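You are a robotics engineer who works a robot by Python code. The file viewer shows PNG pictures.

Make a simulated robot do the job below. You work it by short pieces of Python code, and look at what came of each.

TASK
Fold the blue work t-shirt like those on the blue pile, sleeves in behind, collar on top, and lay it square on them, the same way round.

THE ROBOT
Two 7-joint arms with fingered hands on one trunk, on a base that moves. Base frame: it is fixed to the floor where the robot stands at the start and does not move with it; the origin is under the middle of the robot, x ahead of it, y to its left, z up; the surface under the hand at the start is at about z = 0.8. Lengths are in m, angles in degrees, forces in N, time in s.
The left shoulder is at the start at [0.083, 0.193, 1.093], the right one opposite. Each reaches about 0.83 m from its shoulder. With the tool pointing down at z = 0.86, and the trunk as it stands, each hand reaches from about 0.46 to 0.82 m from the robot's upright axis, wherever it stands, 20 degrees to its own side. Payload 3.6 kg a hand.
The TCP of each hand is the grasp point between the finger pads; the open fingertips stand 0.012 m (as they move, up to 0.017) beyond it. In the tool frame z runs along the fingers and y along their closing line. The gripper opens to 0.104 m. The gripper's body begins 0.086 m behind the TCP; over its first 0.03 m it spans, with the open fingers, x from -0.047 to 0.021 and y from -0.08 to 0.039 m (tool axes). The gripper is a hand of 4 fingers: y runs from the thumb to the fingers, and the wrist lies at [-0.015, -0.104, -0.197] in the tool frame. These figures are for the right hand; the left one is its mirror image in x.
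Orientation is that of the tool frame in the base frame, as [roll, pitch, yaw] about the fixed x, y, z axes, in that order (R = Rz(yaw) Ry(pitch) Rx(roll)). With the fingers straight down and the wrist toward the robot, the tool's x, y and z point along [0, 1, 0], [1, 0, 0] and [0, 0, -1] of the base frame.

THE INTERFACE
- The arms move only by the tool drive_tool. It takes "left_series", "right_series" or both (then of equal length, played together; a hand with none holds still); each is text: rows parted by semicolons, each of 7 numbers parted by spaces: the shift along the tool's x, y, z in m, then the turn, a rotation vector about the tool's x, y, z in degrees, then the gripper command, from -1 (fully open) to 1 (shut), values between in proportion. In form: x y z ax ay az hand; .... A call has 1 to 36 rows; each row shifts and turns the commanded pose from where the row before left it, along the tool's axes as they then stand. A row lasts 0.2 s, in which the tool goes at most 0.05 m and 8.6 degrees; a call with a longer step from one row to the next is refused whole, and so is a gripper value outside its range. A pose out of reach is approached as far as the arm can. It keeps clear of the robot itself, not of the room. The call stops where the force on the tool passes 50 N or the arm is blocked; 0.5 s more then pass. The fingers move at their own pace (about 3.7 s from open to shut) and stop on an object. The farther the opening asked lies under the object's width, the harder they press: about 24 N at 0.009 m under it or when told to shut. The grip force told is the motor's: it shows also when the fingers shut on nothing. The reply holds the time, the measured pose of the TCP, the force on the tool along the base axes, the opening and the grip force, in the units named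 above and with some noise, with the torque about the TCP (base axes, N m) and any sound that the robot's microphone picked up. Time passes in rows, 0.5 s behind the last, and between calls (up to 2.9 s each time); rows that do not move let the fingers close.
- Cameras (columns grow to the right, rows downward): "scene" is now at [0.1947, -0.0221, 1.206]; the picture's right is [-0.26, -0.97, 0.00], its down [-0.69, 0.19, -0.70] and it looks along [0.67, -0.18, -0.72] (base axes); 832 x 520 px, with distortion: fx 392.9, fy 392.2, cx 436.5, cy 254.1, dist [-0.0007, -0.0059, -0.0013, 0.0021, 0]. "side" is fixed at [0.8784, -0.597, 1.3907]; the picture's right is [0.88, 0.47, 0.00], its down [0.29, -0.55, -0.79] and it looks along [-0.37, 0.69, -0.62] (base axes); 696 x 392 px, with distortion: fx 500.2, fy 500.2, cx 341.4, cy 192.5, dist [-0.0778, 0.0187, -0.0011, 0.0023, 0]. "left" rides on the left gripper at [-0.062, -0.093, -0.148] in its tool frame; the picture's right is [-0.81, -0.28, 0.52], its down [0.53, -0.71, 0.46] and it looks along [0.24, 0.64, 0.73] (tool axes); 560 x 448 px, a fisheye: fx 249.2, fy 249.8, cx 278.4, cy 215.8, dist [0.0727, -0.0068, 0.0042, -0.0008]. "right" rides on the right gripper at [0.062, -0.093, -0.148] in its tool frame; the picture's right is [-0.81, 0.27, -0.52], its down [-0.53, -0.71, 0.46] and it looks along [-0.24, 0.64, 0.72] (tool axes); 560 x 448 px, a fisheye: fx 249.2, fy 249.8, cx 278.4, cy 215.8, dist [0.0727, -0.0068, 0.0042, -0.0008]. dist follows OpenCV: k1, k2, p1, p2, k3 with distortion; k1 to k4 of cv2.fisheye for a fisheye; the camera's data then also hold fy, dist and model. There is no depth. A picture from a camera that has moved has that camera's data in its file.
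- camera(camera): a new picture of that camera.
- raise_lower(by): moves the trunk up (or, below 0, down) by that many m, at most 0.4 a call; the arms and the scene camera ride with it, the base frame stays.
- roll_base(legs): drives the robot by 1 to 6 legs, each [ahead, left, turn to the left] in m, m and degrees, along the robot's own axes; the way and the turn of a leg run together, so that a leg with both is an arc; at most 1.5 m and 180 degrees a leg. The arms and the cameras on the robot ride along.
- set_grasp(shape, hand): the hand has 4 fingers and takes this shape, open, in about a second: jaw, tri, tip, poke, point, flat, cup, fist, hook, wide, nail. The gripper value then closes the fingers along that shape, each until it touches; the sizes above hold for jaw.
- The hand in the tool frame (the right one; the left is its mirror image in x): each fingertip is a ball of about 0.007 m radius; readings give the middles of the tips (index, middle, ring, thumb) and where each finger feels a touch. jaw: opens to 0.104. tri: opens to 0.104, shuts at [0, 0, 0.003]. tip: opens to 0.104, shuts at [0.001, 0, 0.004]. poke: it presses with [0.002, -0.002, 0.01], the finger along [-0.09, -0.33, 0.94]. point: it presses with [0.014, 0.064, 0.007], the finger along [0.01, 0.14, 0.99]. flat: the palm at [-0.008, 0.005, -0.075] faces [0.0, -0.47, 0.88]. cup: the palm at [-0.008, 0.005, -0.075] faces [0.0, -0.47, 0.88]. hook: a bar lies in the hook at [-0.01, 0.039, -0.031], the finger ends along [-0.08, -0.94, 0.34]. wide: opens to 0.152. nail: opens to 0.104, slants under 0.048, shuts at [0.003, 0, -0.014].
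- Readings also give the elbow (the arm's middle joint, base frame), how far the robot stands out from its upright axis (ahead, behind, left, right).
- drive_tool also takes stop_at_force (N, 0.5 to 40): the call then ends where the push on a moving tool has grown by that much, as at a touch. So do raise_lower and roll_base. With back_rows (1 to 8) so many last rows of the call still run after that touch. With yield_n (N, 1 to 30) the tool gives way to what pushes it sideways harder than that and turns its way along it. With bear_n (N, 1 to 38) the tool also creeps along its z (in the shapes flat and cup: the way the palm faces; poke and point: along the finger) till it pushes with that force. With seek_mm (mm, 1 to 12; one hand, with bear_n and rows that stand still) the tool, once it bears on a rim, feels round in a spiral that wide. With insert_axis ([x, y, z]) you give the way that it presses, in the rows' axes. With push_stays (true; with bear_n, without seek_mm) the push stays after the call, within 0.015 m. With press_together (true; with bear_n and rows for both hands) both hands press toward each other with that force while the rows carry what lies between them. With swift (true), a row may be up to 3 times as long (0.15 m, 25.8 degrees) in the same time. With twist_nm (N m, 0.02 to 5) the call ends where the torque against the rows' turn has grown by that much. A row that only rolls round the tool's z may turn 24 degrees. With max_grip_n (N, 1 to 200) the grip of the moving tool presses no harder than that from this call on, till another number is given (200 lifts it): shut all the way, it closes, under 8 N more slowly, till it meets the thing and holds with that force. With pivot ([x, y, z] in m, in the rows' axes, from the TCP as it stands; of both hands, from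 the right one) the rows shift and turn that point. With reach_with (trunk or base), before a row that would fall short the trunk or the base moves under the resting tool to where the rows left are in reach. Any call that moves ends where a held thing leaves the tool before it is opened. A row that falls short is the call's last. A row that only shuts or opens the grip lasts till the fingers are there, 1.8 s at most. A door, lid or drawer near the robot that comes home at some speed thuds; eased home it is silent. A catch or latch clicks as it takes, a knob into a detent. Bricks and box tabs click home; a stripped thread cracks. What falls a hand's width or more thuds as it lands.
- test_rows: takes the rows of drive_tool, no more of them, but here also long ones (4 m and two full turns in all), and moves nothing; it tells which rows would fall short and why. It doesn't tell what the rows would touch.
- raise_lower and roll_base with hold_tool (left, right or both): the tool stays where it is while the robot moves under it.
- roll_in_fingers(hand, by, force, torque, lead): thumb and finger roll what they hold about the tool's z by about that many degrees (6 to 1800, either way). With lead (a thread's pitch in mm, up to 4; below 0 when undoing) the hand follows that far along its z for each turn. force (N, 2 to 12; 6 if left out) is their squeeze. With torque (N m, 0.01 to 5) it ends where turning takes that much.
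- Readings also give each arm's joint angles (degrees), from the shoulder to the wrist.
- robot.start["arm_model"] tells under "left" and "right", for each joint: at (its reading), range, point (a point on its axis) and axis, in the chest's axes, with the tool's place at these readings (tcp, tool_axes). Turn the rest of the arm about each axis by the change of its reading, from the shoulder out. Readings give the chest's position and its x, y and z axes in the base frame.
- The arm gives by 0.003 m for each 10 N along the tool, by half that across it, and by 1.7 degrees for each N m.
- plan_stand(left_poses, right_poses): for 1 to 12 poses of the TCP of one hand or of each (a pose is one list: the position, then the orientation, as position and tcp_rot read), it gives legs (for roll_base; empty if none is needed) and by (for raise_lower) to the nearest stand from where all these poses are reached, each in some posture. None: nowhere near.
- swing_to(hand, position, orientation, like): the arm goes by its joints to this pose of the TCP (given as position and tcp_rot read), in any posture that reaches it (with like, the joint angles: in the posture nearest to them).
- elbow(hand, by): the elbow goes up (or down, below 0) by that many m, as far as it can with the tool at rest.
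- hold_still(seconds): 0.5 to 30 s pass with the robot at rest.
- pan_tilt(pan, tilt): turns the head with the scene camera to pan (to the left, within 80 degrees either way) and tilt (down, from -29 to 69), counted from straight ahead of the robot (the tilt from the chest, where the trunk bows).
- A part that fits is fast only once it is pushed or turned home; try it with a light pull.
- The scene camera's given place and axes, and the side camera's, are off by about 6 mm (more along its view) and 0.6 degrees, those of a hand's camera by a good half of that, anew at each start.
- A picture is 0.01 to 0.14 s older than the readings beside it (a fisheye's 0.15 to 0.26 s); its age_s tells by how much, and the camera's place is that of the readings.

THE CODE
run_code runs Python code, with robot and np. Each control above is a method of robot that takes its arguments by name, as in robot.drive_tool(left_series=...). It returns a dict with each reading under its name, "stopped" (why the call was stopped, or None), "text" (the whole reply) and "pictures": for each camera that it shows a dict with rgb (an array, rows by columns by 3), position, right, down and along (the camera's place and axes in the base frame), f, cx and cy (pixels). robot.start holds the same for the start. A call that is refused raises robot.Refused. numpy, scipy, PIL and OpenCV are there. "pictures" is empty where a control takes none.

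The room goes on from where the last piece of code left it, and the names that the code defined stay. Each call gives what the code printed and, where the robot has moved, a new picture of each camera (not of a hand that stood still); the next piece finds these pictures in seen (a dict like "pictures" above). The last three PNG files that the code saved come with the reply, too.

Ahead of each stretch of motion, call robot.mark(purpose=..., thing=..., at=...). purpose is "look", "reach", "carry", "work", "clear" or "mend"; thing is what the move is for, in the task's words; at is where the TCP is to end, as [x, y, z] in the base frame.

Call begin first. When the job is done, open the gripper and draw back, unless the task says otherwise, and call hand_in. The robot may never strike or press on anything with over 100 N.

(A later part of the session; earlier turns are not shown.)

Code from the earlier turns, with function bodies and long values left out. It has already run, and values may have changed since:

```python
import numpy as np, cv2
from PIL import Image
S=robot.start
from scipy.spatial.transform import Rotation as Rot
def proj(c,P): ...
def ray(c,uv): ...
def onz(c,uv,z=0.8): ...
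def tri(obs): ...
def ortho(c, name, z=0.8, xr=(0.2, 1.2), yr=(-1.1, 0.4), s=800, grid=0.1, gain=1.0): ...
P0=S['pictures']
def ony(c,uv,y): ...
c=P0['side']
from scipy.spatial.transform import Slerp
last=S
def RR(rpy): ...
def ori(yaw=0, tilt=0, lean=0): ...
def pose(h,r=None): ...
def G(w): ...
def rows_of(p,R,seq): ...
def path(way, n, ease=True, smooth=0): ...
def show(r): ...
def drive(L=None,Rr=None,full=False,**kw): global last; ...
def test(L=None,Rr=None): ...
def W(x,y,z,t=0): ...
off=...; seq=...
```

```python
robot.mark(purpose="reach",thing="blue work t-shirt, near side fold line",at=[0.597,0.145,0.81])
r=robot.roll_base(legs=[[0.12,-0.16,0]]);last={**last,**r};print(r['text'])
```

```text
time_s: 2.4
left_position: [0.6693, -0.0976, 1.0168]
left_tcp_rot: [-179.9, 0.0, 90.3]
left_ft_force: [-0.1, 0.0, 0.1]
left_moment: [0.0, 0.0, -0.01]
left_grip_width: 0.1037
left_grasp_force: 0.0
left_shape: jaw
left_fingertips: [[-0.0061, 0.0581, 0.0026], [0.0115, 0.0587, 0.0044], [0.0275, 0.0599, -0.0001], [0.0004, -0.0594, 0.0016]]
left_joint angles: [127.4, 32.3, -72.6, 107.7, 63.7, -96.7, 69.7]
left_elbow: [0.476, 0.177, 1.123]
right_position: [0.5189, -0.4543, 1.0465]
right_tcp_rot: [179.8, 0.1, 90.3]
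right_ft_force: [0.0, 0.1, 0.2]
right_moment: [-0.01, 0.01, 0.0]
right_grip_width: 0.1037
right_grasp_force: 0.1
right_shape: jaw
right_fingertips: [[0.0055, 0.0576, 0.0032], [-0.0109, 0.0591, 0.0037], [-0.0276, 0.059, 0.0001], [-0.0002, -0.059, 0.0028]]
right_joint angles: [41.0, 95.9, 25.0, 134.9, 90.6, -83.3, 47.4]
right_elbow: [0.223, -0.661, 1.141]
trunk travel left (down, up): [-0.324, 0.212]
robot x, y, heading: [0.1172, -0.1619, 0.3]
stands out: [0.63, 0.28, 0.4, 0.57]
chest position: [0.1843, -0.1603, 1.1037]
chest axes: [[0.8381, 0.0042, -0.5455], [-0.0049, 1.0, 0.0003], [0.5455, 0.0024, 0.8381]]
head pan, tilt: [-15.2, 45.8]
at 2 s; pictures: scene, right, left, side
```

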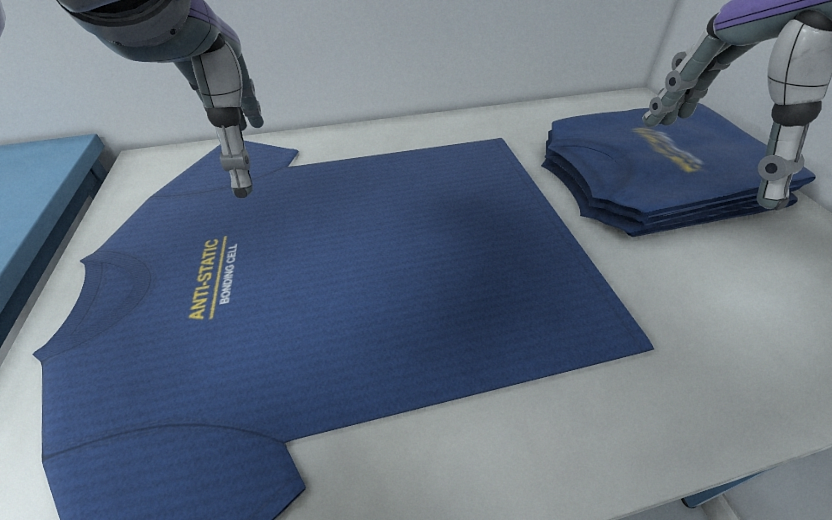

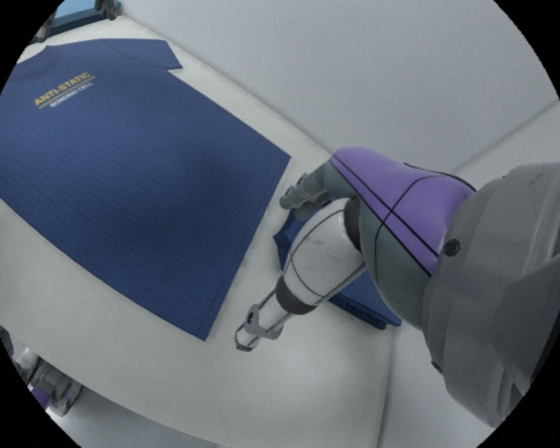

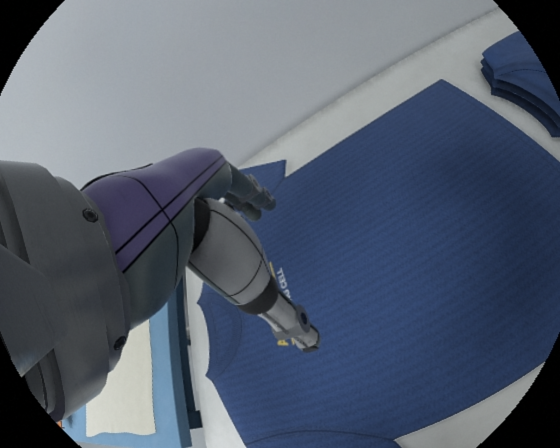

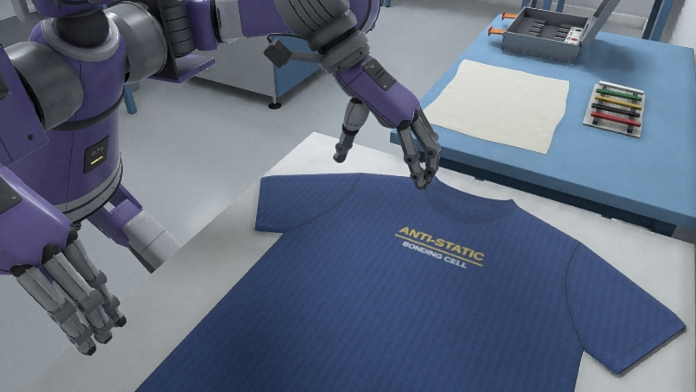

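```python
P1=seen
Image.fromarray(P1['scene']['rgb'][80:260,530:832]).resize((302*4,180*4),Image.LANCZOS).save('pile.png')
ortho(P1['scene'],'o1.png',z=0.797)
ortho(P1['scene'],'o2.png',z=0.845,xr=(0.55,1.05),yr=(-1.0,-0.45),s=1800,grid=0.05,gain=1.5)
for nm,a,b in [('top near shoulder',(684,155.5),(645,213)),('top near collar',(636,143),(591,197)),('top near fold corner',(823,126),(815,177)),('top far shoulder',(594,86),(553,121)),('bottom near sh',(670,175),(632,236)),('hem near',(697,252),(654,349)),('hem far',(548,103),(502,138))]:
    print(nm,tri([(P0['scene'],a),(P1['scene'],b)]))
print(onz(P1['scene'],[(654,349),(502,138),(286,442),(33,354),(80,261),(289,167)],0.797))
```

```text
top near shoulder (array([ 0.659, -0.587,  0.839]), [np.float64(1.3), np.float64(1.5)])
top near collar (array([ 0.708, -0.525,  0.845]), [np.float64(0.4), np.float64(0.5)])
top near fold corner (array([ 0.646, -0.861,  0.862]), [np.float64(0.2), np.float64(0.2)])
top far shoulder (array([ 0.925, -0.569,  0.853]), [np.float64(0.0), np.float64(0.0)])
bottom near sh (array([ 0.65 , -0.571,  0.806]), [np.float64(0.0), np.float64(0.0)])
hem near (array([ 0.478, -0.485,  0.805]), [np.float64(0.1), np.float64(0.1)])
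hem far (array([ 0.957, -0.486,  0.812]), [np.float64(0.4), np.float64(0.4)])
[[ 0.481 -0.49   0.797]
 [ 0.983 -0.497  0.797]
 [ 0.484 -0.072  0.797]
 [ 0.66   0.218  0.797]
 [ 0.815  0.217  0.797]
 [ 0.986 -0.077  0.797]]
at 2 s; pictures: pile.png, o1.png, o2.png
```

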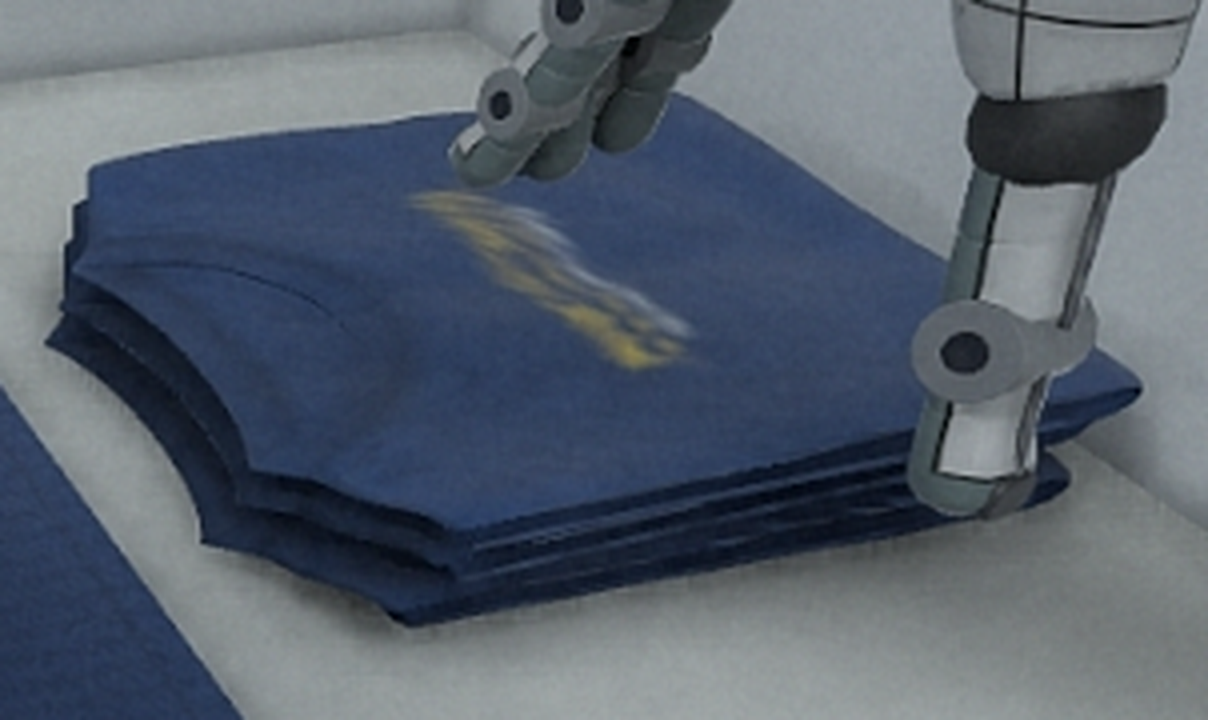

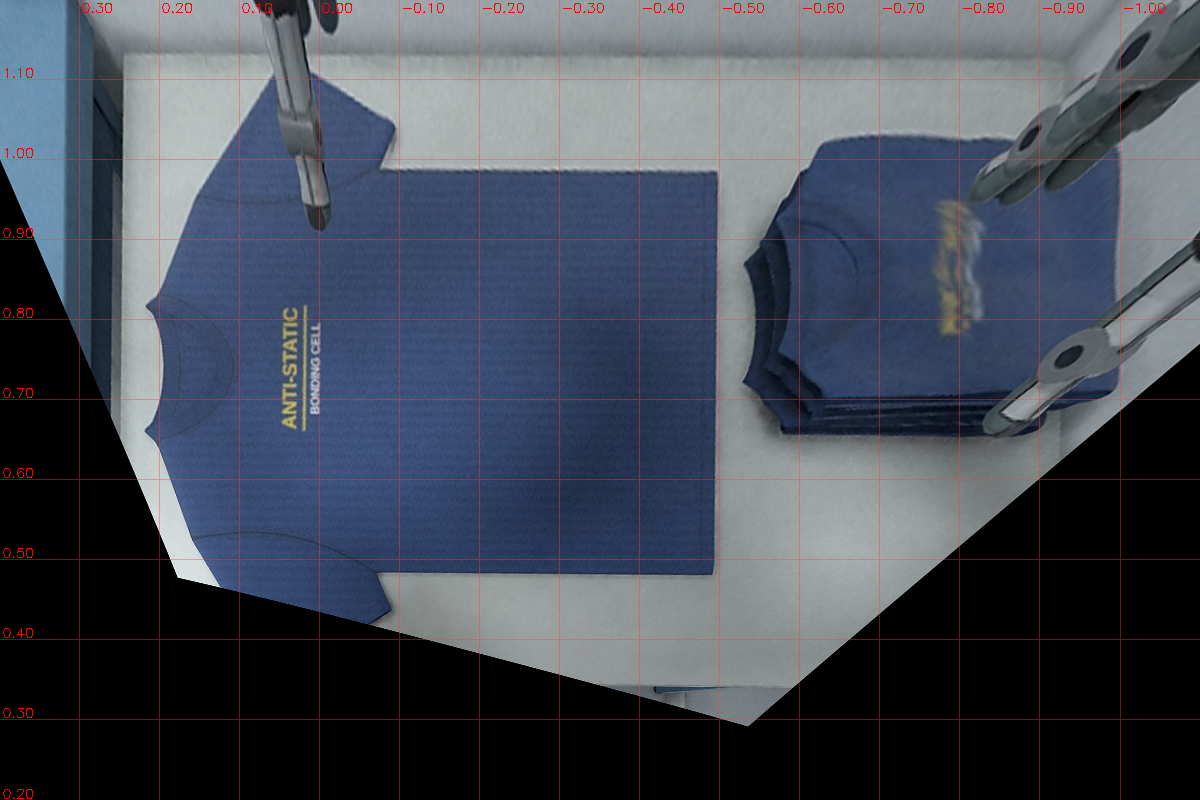

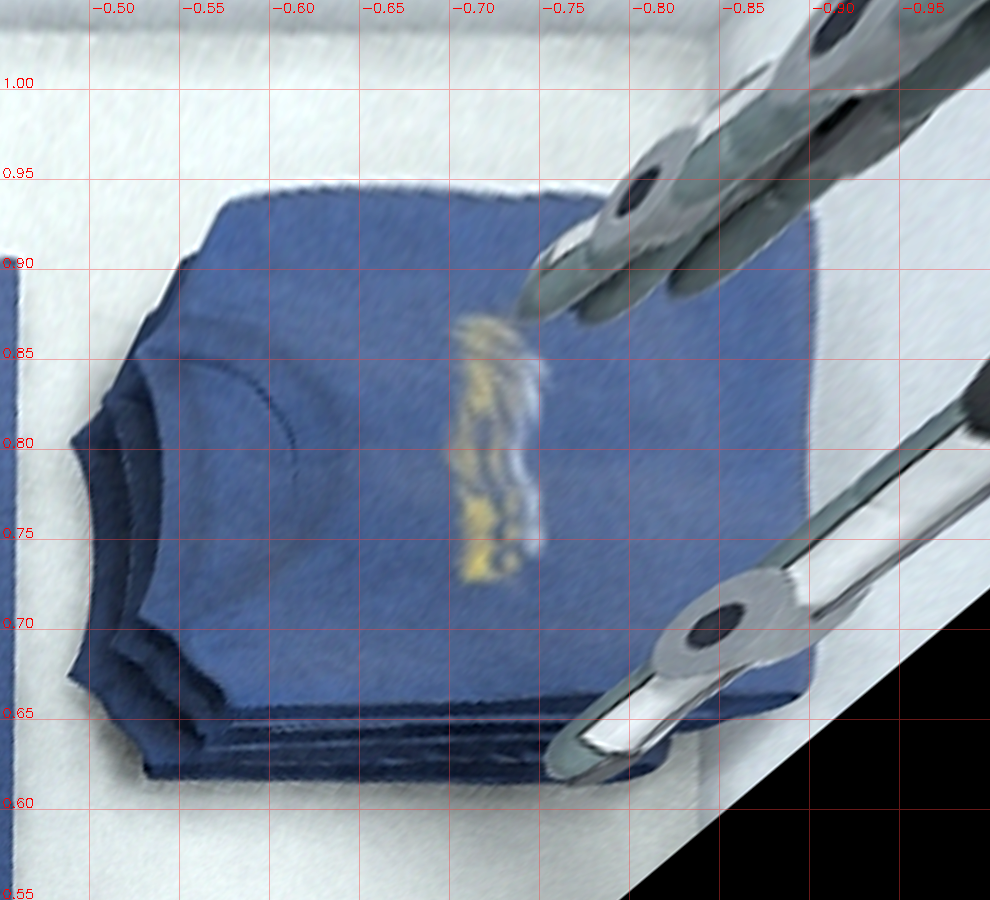

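```python
robot.mark(purpose="reach",thing="blue work t-shirt, near side fold line",at=[0.597,0.148,0.815])
g0=G(0.06)
pl,Rl=pose('left');pr,Rr_=pose('right')
L=path([(pl,Rl,-1),([0.60,0.135,0.89],ori(),g0),([0.597,0.148,0.83],ori(),g0)],14,smooth=2)
Rq=path([(pr,Rr_,-1),([0.585,-0.46,0.89],ori(),g0),([0.591,-0.46,0.83],ori(),g0)],14,smooth=2)
r=drive(L,Rq,full=True)
```

```text
time_s: 5.7
left_position: [0.5972, 0.1476, 0.8302]
left_tcp_rot: [180.0, 0.0, 90.2]
left_ft_force: [0.1, 0.1, 0.1]
left_moment: [-0.01, 0.02, 0.0]
left_grip_width: 0.0604
left_grasp_force: 0.1
left_shape: jaw
left_fingertips: [[-0.0058, 0.0371, 0.0038], [0.0112, 0.0365, 0.004], [0.0275, 0.0375, -0.0002], [0.0002, -0.0386, 0.0035]]
left_joint angles: [97.7, 82.0, -76.6, 125.5, 50.9, -57.6, 54.2]
left_elbow: [0.266, 0.338, 1.07]
right_position: [0.5904, -0.4592, 0.8298]
right_tcp_rot: [-180.0, 0.1, 90.0]
right_ft_force: [0.2, 0.0, 0.2]
right_moment: [0.0, 0.05, 0.01]
right_grip_width: 0.0597
right_grasp_force: 0.1
right_shape: jaw
right_fingertips: [[0.0068, 0.0379, 0.004], [-0.011, 0.0374, 0.004], [-0.0272, 0.0369, 0.0], [0.0004, -0.0387, 0.003]]
right_joint angles: [-7.2, 108.3, 18.4, 128.0, 46.9, -44.2, 72.9]
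right_elbow: [0.293, -0.646, 1.158]
left joints allow a turn about the tool's z of: [210.0, -120.0]
right joints allow a turn about the tool's z of: [120.0, -20.0]
trunk travel left (down, up): [-0.324, 0.212]
robot x, y, heading: [0.1173, -0.1621, 0.3]
stands out: [0.55, 0.28, 0.56, 0.56]
chest position: [0.184, -0.1603, 1.1051]
chest axes: [[0.8389, 0.0041, -0.5442], [-0.0049, 1.0, 0.0], [0.5442, 0.0026, 0.8389]]
head pan, tilt: [-15.1, 45.8]
at 6 s; pictures: scene, right, left, side
```

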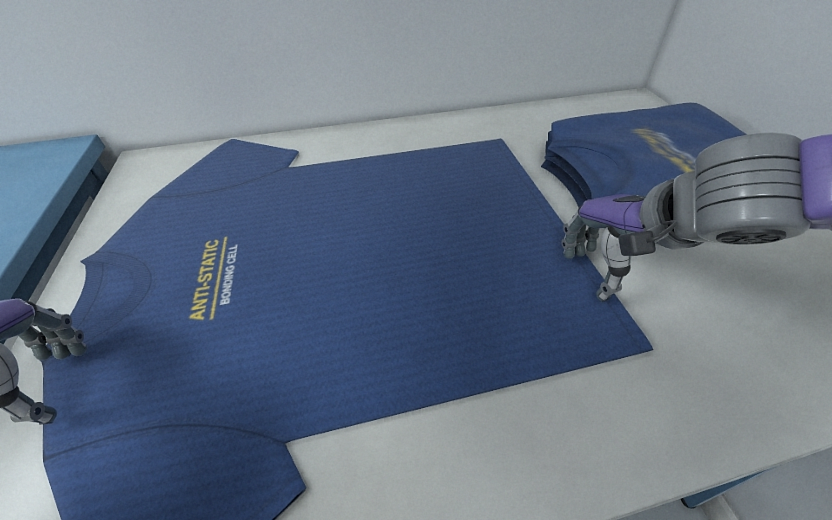

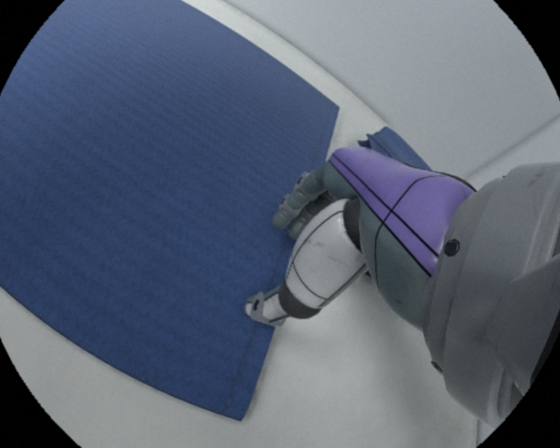

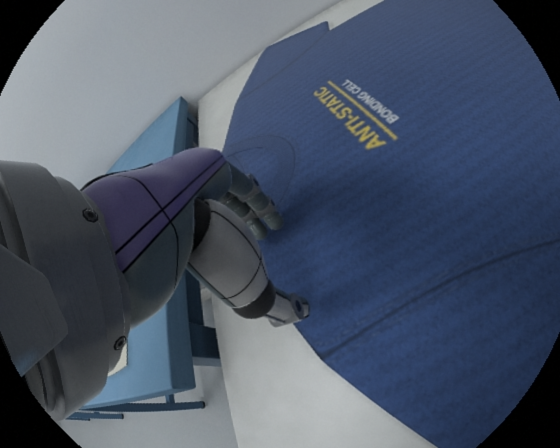

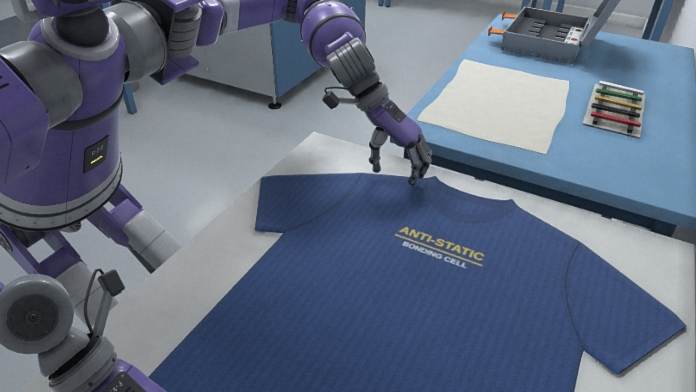

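```python
P2=seen
robot.mark(purpose="reach",thing="blue work t-shirt, pinch the near fold line",at=[0.597,0.148,0.808])
def zrows(dzs,gs): return '; '.join('0 0 %.4f 0 0 0 %.3f'%(d,g) for d,g in zip(dzs,gs))
s=zrows([0.006,0.005,0.003,0,0,0,0,0],[g0]*8)
r=robot.drive_tool(left_series=s,right_series=s,bear_n=7);last={**last,**r};print(r['text'])
```

```text
time_s: 7.8
left_position: [0.5977, 0.1479, 0.8133]
left_tcp_rot: [179.4, 0.0, 90.2]
left_ft_force: [-0.5, -0.8, 7.6]
left_mean force: [-0.13, -0.13, 8.33]
left_moment: [0.01, -0.09, 0.0]
left_grip_width: 0.0597
left_grasp_force: 0.1
left_shape: jaw
left_fingertips: [[-0.0058, 0.0371, 0.0038], [0.0112, 0.0365, 0.004], [0.0275, 0.0375, -0.0002], [0.0002, -0.0386, 0.0035]]
left_joint angles: [95.1, 81.3, -77.4, 124.6, 47.2, -55.2, 56.0]
left_elbow: [0.268, 0.337, 1.065]
right_position: [0.5909, -0.4592, 0.8138]
right_tcp_rot: [179.6, 0.1, 90.1]
right_ft_force: [0.1, 0.1, 6.8]
right_mean force: [-0.03, -0.53, 8.41]
right_moment: [-0.03, -0.03, 0.02]
right_grip_width: 0.0599
right_grasp_force: 0.1
right_shape: jaw
right_fingertips: [[0.0074, 0.037, 0.0038], [-0.011, 0.0374, 0.004], [-0.0272, 0.0369, 0.0], [0.0004, -0.0387, 0.003]]
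right_joint angles: [-12.1, 108.9, 19.9, 127.1, 42.1, -42.9, 76.5]
right_elbow: [0.301, -0.644, 1.153]
left joints allow a turn about the tool's z of: [210.0, -120.0]
right joints allow a turn about the tool's z of: [120.0, -30.0]
trunk travel left (down, up): [-0.324, 0.212]
robot x, y, heading: [0.1173, -0.1621, 0.3]
stands out: [0.55, 0.28, 0.56, 0.56]
chest position: [0.183, -0.1604, 1.1052]
chest axes: [[0.8395, 0.0042, -0.5434], [-0.0049, 1.0, 0.0001], [0.5434, 0.0026, 0.8395]]
head pan, tilt: [-15.2, 45.8]
at 8 s; pictures: scene, right, left, side
```

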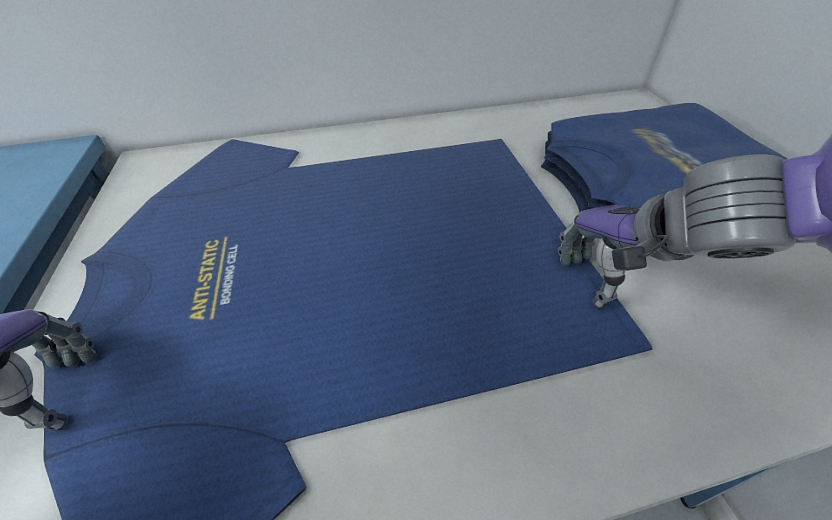

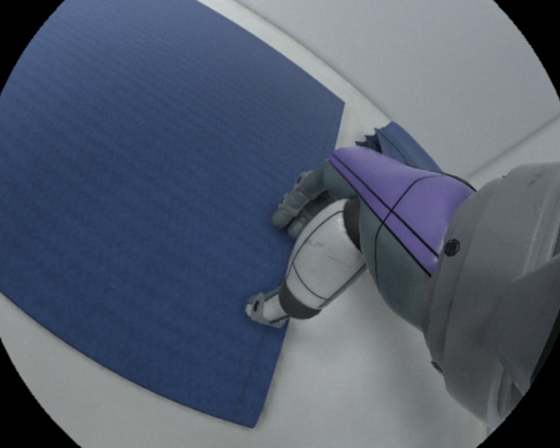

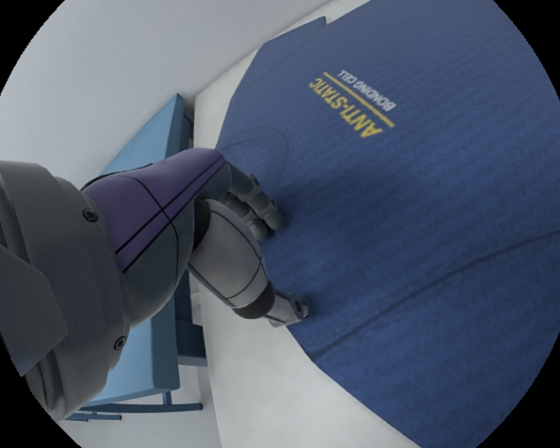

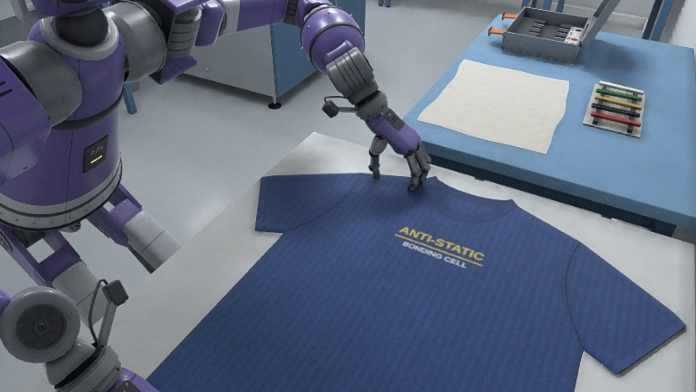

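```python
gs=list(np.linspace(g0,1,13)[1:])+[1,1]
s=zrows([0]*len(gs),gs)
r=robot.drive_tool(left_series=s,right_series=s,bear_n=7);last={**last,**r};print(r['text'])
```

```text
time_s: 13.7
left_position: [0.5976, 0.1476, 0.8128]
left_tcp_rot: [179.6, 0.1, 90.1]
left_ft_force: [-0.2, 0.4, 6.8]
left_mean force: [0.63, -0.01, 6.86]
left_moment: [0.0, -0.08, 0.01]
left_grip_width: 0.0093
left_grasp_force: 24.0
left_shape: jaw
left_fingertips: [[-0.0064, 0.0118, 0.0032], [0.0115, 0.011, 0.0032], [0.0264, 0.0083, 0.0009], [-0.0019, -0.0044, 0.0]]
left_joint angles: [94.8, 81.3, -77.1, 124.6, 47.3, -55.3, 55.9]
left_elbow: [0.268, 0.337, 1.064]
right_position: [0.5912, -0.4592, 0.8131]
right_tcp_rot: [179.6, 0.0, 90.0]
right_ft_force: [0.6, -1.6, 6.5]
right_mean force: [0.88, -0.04, 6.71]
right_moment: [0.07, -0.07, 0.01]
right_grip_width: 0.0093
right_grasp_force: 23.3
right_shape: jaw
right_fingertips: [[0.0074, 0.0138, 0.0038], [-0.011, 0.0112, 0.0027], [-0.0268, 0.008, 0.0], [0.0016, -0.0043, 0.0001]]
right_joint angles: [-12.3, 108.8, 20.0, 127.0, 41.9, -42.8, 76.6]
right_elbow: [0.301, -0.644, 1.152]
left joints allow a turn about the tool's z of: [210.0, -120.0]
right joints allow a turn about the tool's z of: [120.0, -30.0]
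trunk travel left (down, up): [-0.324, 0.212]
robot x, y, heading: [0.1173, -0.1621, 0.3]
stands out: [0.53, 0.28, 0.56, 0.56]
chest position: [0.1832, -0.1602, 1.1051]
chest axes: [[0.8393, 0.0041, -0.5436], [-0.0049, 1.0, 0.0], [0.5436, 0.0027, 0.8394]]
head pan, tilt: [-15.1, 45.8]
at 14 s; pictures: scene, right, left, side
```

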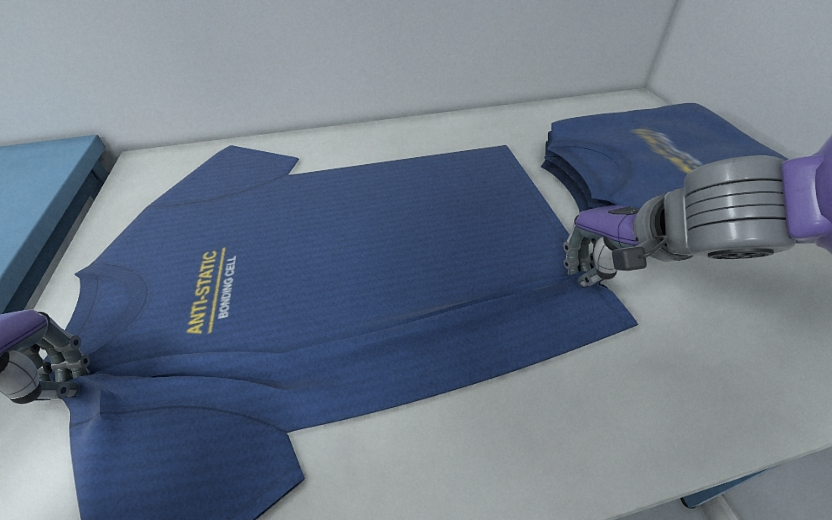

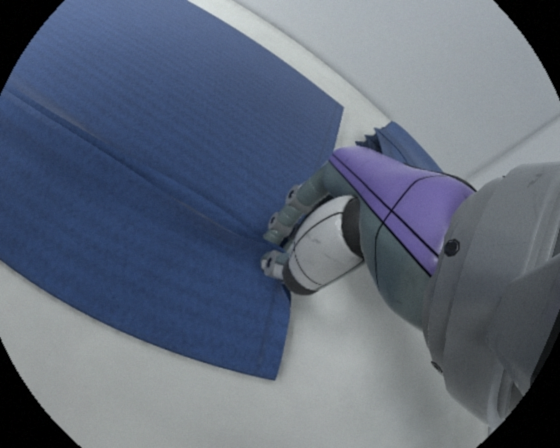

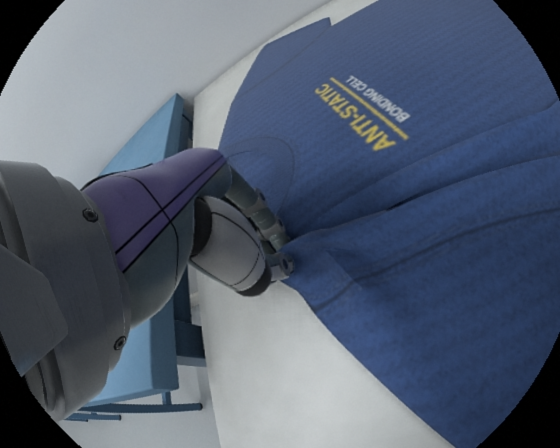

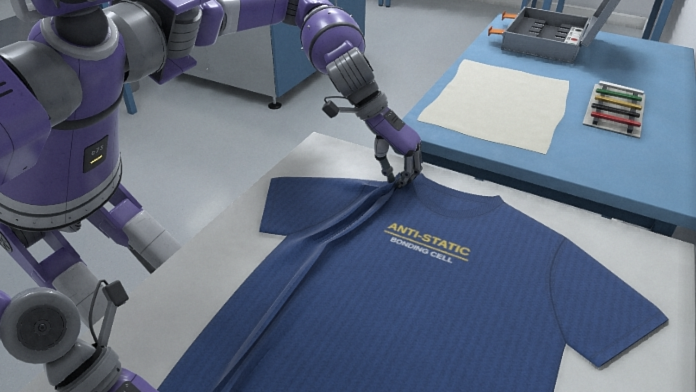

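```python
robot.mark(purpose="work",thing="fold the near side and sleeve in behind",at=[0.79,0.153,1.06])
pl,Rl=pose('left');pr,Rr_=pose('right')
def both(way,n,smooth=2,**kw):
    # way: (dx or x, z, tilt, spread, g)
    pl,Rl=pose('left');pr,Rr_=pose('right')
    L=path([(pl,Rl,kw.get('g0',1))]+[([x+XL,YL+sp,z],ori(0,t),g) for x,z,t,sp,g in way],n,smooth=smooth)
    Q=path([(pr,Rr_,kw.get('g0',1))]+[([x+XR,YR-sp,z],ori(0,t),g) for x,z,t,sp,g in way],n,smooth=smooth)
    return L,Q
XL,XR,YL,YR=0.003,-0.003,0.1476,-0.4592
L,Q=both([(0.612,0.86,0,0.003,1),(0.70,0.97,0,0.005,1),(0.79,1.06,0,0.005,1)],18)
r=drive(L,Q)
```

```text
t 18.0 stopped: None base [0.1173, -0.1621, 0.3] chest [0.1845, -0.1603, 1.1031]
left [0.7933, 0.1522, 1.0553] [-179.6, 0.0, 90.1] F [0.1, -1.3, -0.7] w 0.0068 gf 24.0 elb [0.439, 0.232, 1.125] q [128.0, 44.3, -65.1, 66.8, 69.0, -82.8, 18.8]
right [0.7886, -0.4644, 1.0548] [-179.5, -0.1, 90.0] F [0.3, 0.8, -0.6] w 0.0065 gf 23.8 elb [0.402, -0.536, 1.249] q [-13.8, 140.2, 42.8, 69.9, 113.4, -52.6, 20.2]
at 18 s; pictures: scene, right, left, side
```

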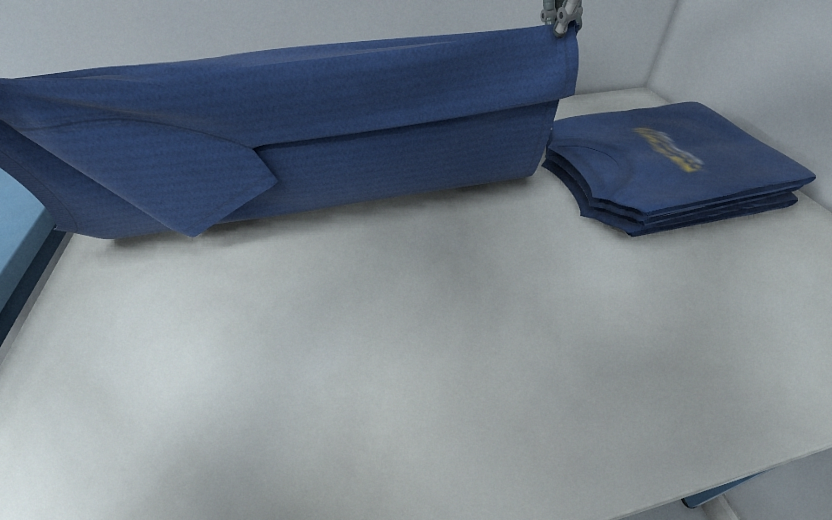

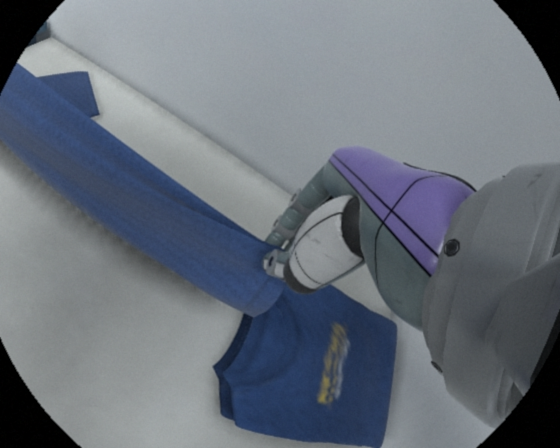

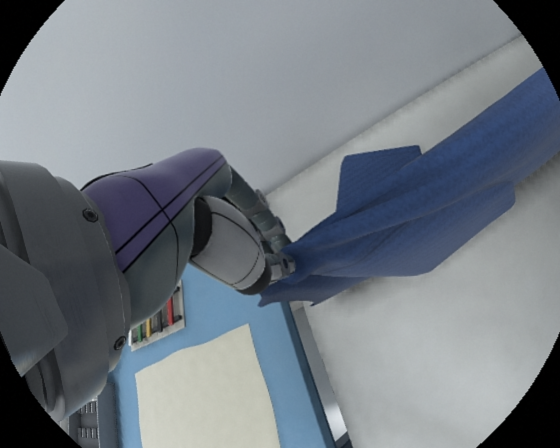

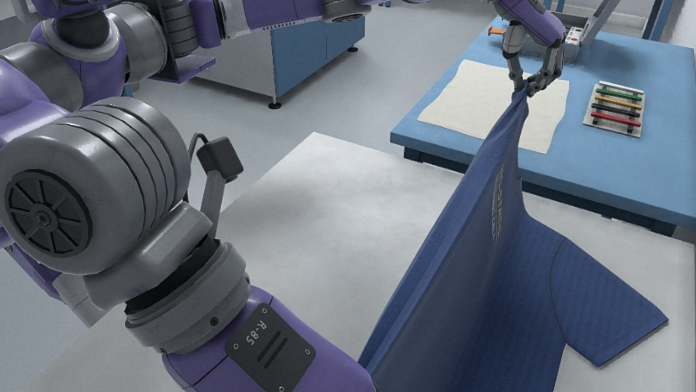

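```python
P3=seen
print(tri([(P3['scene'],(195,236)),(P3['left'],(428,272))]))
print(tri([(P3['scene'],(276,181)),(P3['left'],(514,203))]))
print(tri([(P3['scene'],(254,148)),(P3['left'],(513,182))]))
print(tri([(P3['scene'],(575,95)),(P3['right'],(254,316))]))
ortho(P3['right'],'o2.png',z=0.85,xr=(0.55,1.05),yr=(-1.0,-0.45),s=1800,grid=0.05,gain=1.5)
ortho(P3['scene'],'o1.png',z=0.85,xr=(0.55,1.05),yr=(-1.0,-0.45),s=1800,grid=0.05,gain=1.5)
for nm,a,b in [('top near shoulder',(645,213),(233,418)),('top near collar',(591,197),(229,372)),('top near fold corner',(815,177),(383,444)),('top far fold corner',(699,102),(397,322))]:
    print(nm,tri([(P3['scene'],a),(P3['right'],b)]))
```

```text
(array([0.785, 0.04 , 0.833]), [np.float64(1.3), np.float64(1.2)])
(array([ 0.777, -0.088,  0.905]), [np.float64(0.2), np.float64(0.3)])
(array([ 0.783, -0.076,  0.953]), [np.float64(0.4), np.float64(0.5)])
(array([ 0.768, -0.492,  0.977]), [np.float64(1.0), np.float64(1.2)])
top near shoulder (array([ 0.656, -0.572,  0.845]), [np.float64(4.9), np.float64(4.4)])
top near collar (array([ 0.72 , -0.538,  0.834]), [np.float64(1.9), np.float64(1.9)])
top near fold corner (array([ 0.661, -0.891,  0.848]), [np.float64(1.2), np.float64(0.7)])
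top far fold corner (array([ 0.935, -0.901,  0.844]), [np.float64(1.0), np.float64(0.7)])
at 18 s; pictures: o2.png, o1.png
```

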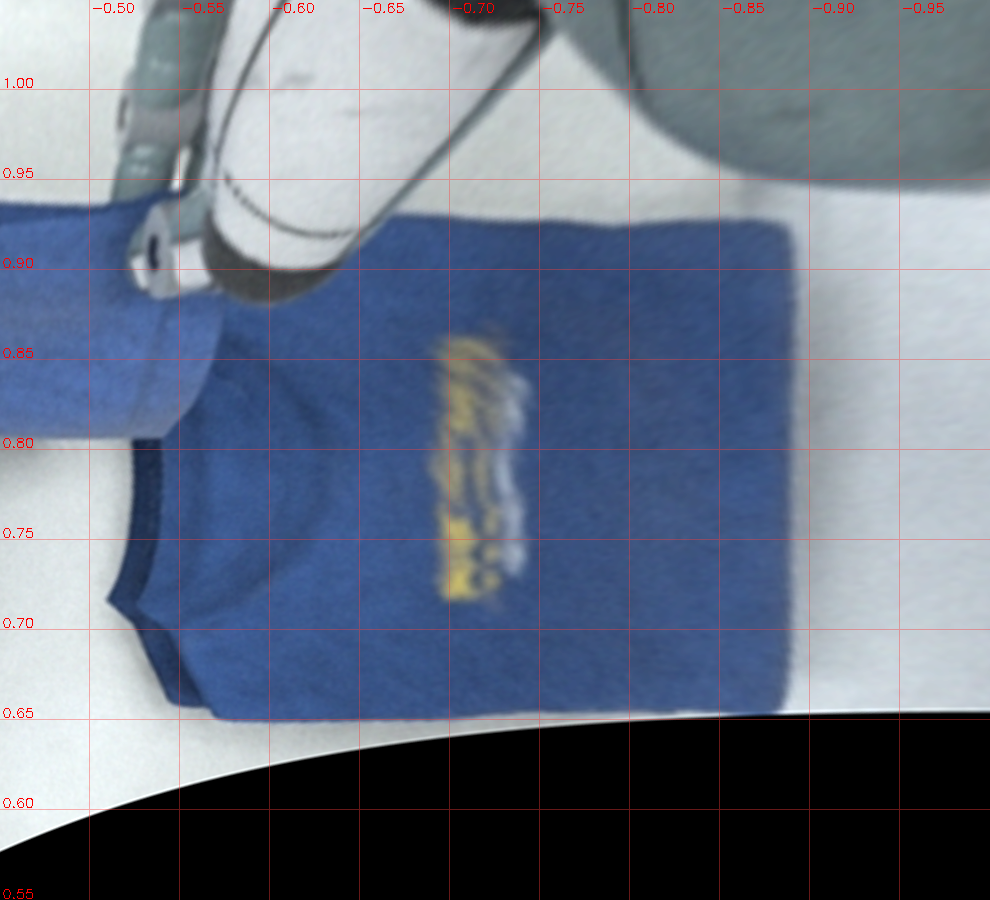

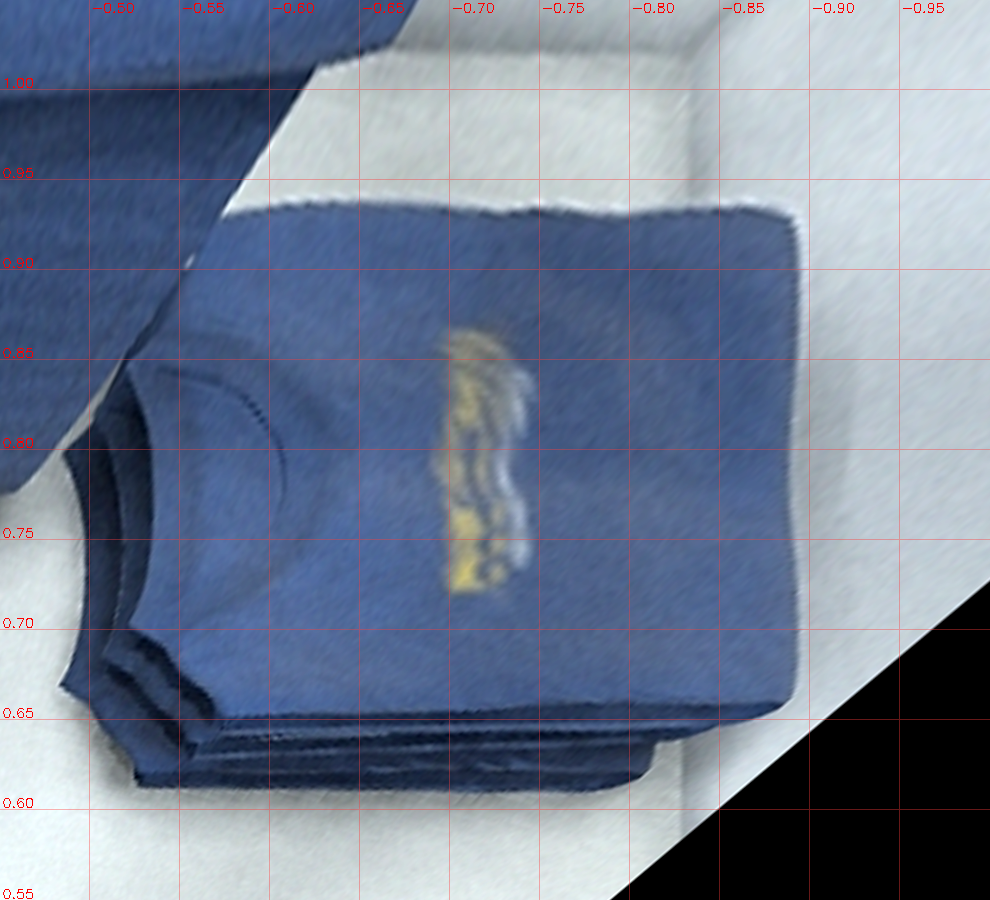

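```python
robot.mark(purpose="work",thing="fold the near side and sleeve in behind",at=[0.553,0.153,0.826])
L,Q=both([(0.755,1.02,6,0.005,1),(0.675,0.93,17,0.005,1),(0.635,0.885,20,0.005,1),(0.585,0.848,20,0.005,1),(0.55,0.826,20,0.005,1)],26)
r=drive(L,Q)
```

```text
t 23.8 stopped: None base [0.1173, -0.1621, 0.3] chest [0.1843, -0.1602, 1.1033]
left [0.5532, 0.1538, 0.8262] [159.9, 0.1, 90.0] F [0.2, -0.3, 0.2] w 0.0044 gf 24.1 elb [0.196, 0.346, 1.101] q [81.3, 96.8, -80.7, 140.3, 0.6, -43.4, 90.5]
right [0.5466, -0.4647, 0.8257] [160.0, 0.2, 90.0] F [1.6, 0.8, 0.2] w 0.0065 gf 24.5 elb [0.147, -0.648, 1.002] q [-13.4, 68.6, 23.9, 142.6, 14.7, -48.9, 60.2]
at 24 s; pictures: scene, right, left, side
```

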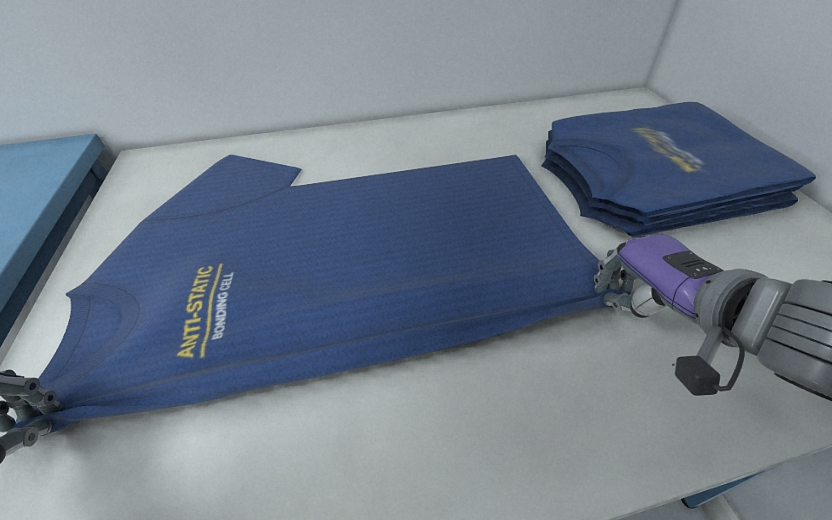

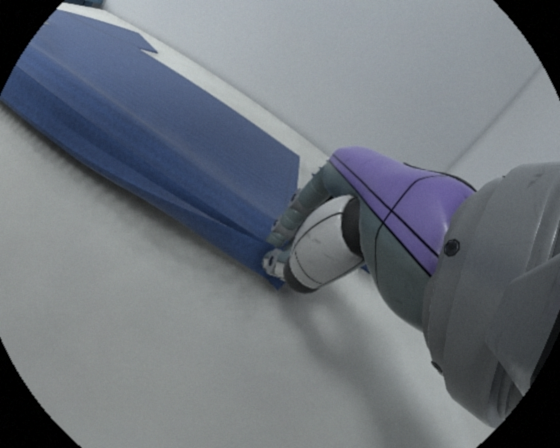

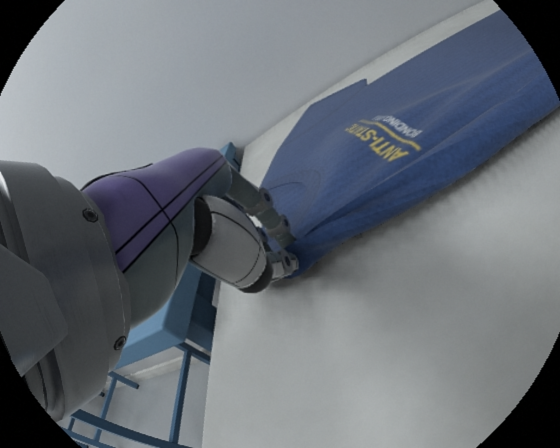

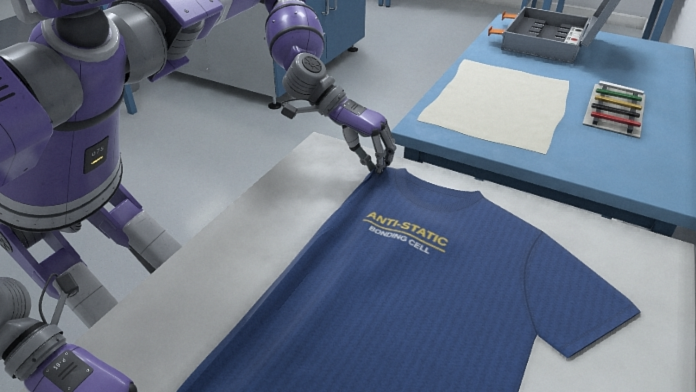

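```python
P4=seen
def crop(c,box,name,k=4,gain=1.5):
    im=np.clip(c['rgb'][box[1]:box[3],box[0]:box[2]].astype(float)*gain,0,255).astype(np.uint8)
    Image.fromarray(im).resize(((box[2]-box[0])*k,(box[3]-box[1])*k),Image.LANCZOS).save(name)
crop(P4['scene'],(0,140,660,460),'a.png',2,1.7)
crop(P4['side'],(160,140,660,392),'b.png',3,1.7)
crop(P4['right'],(0,0,340,310),'c.png',3,1.7)
```

```text
at 24 s; pictures: a.png, b.png, c.png
```

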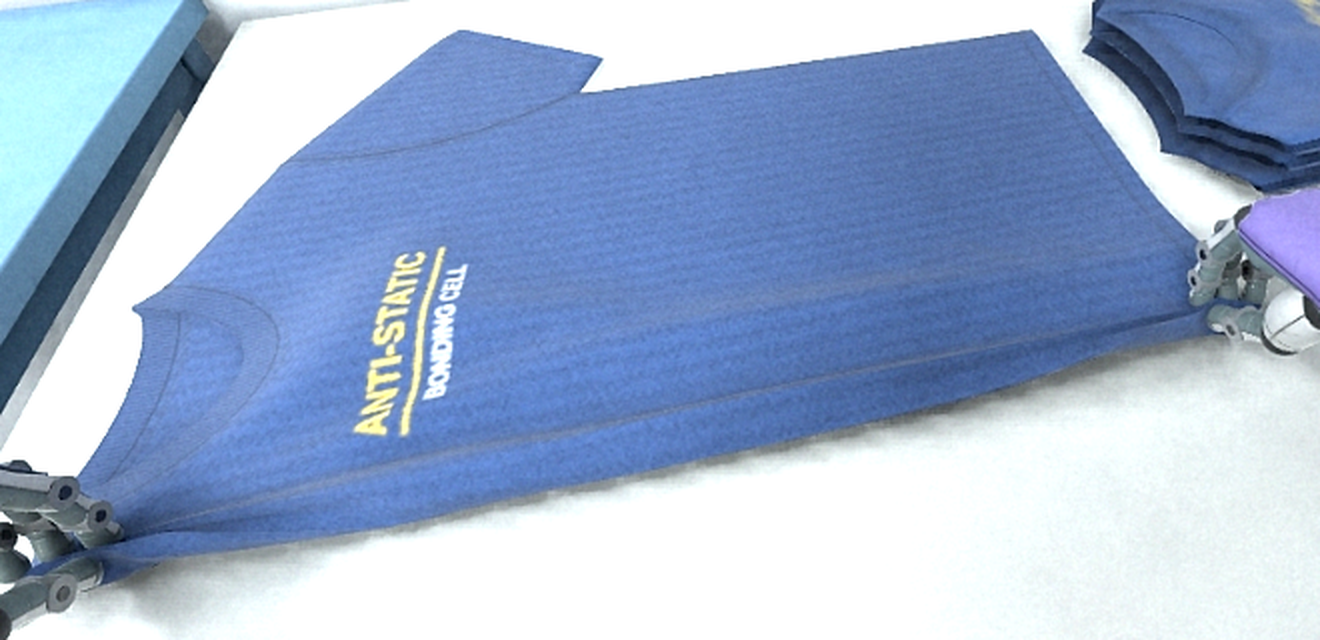

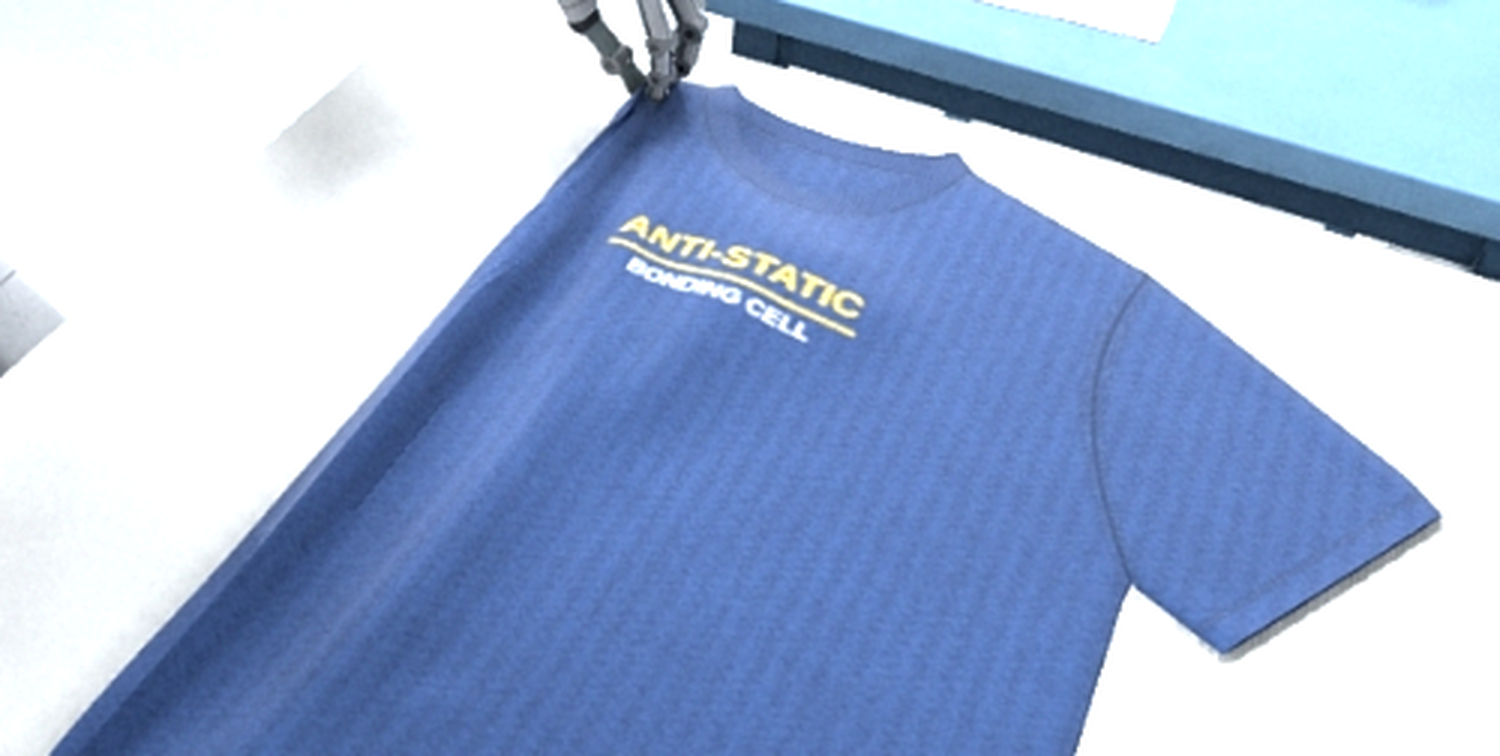

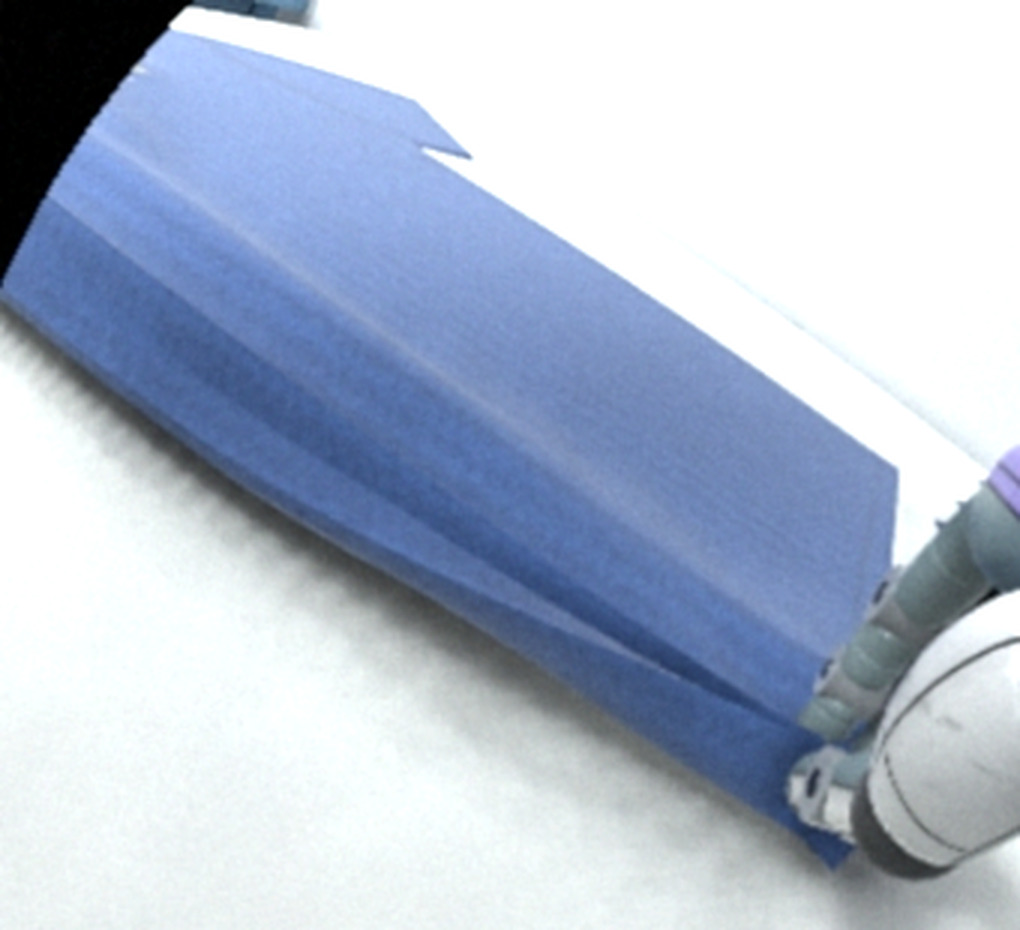

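```python
for z in (0.803,0.815): print(z,onz(P4['right'],[(278,289),(268,279),(190,232),(100,172),(2,100),(200,157),(100,95),(250,197)],z)[:,:2].tolist())
ortho(P4['scene'],'o1.png',z=0.805,xr=(0.45,1.1),yr=(-0.6,0.3),s=1400,grid=0.05,gain=1.4)
ortho(P4['right'],'o2.png',z=0.805,xr=(0.45,0.8),yr=(-0.55,0.0),s=2200,grid=0.05,gain=1.4)
crop(P4['right'],(220,210,340,310),'c.png',9,1.5)
def yline(c,box):
    im=c['rgb'].astype(float);m=(im[...,0]-im[...,2]);return m
```

```text
0.803 [[0.5452321989406608, -0.4811513159505122], [0.5498070002527298, -0.470755042465553], [0.5504682850572227, -0.39937082426087905], [0.550587381711687, -0.31584260426665917], [0.5479557958816516, -0.19146810424720379], [0.6616828602812961, -0.36200925889250735], [0.6532428818708966, -0.22206322548801027], [0.6484095620401746, -0.43260000051439357]]
0.815 [[0.5325511897511258, -0.4738276643142417], [0.5367010869165629, -0.46439698898578036], [0.5373009520797718, -0.3996428839270513], [0.5374089871254623, -0.32387270294158244], [0.5350218210319626, -0.2110500140694448], [0.6381860001932502, -0.36575143298917845], [0.6305299207064172, -0.2388034831826222], [0.6261455160302516, -0.429785758980549]]
at 24 s; pictures: o1.png, o2.png, c.png
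```

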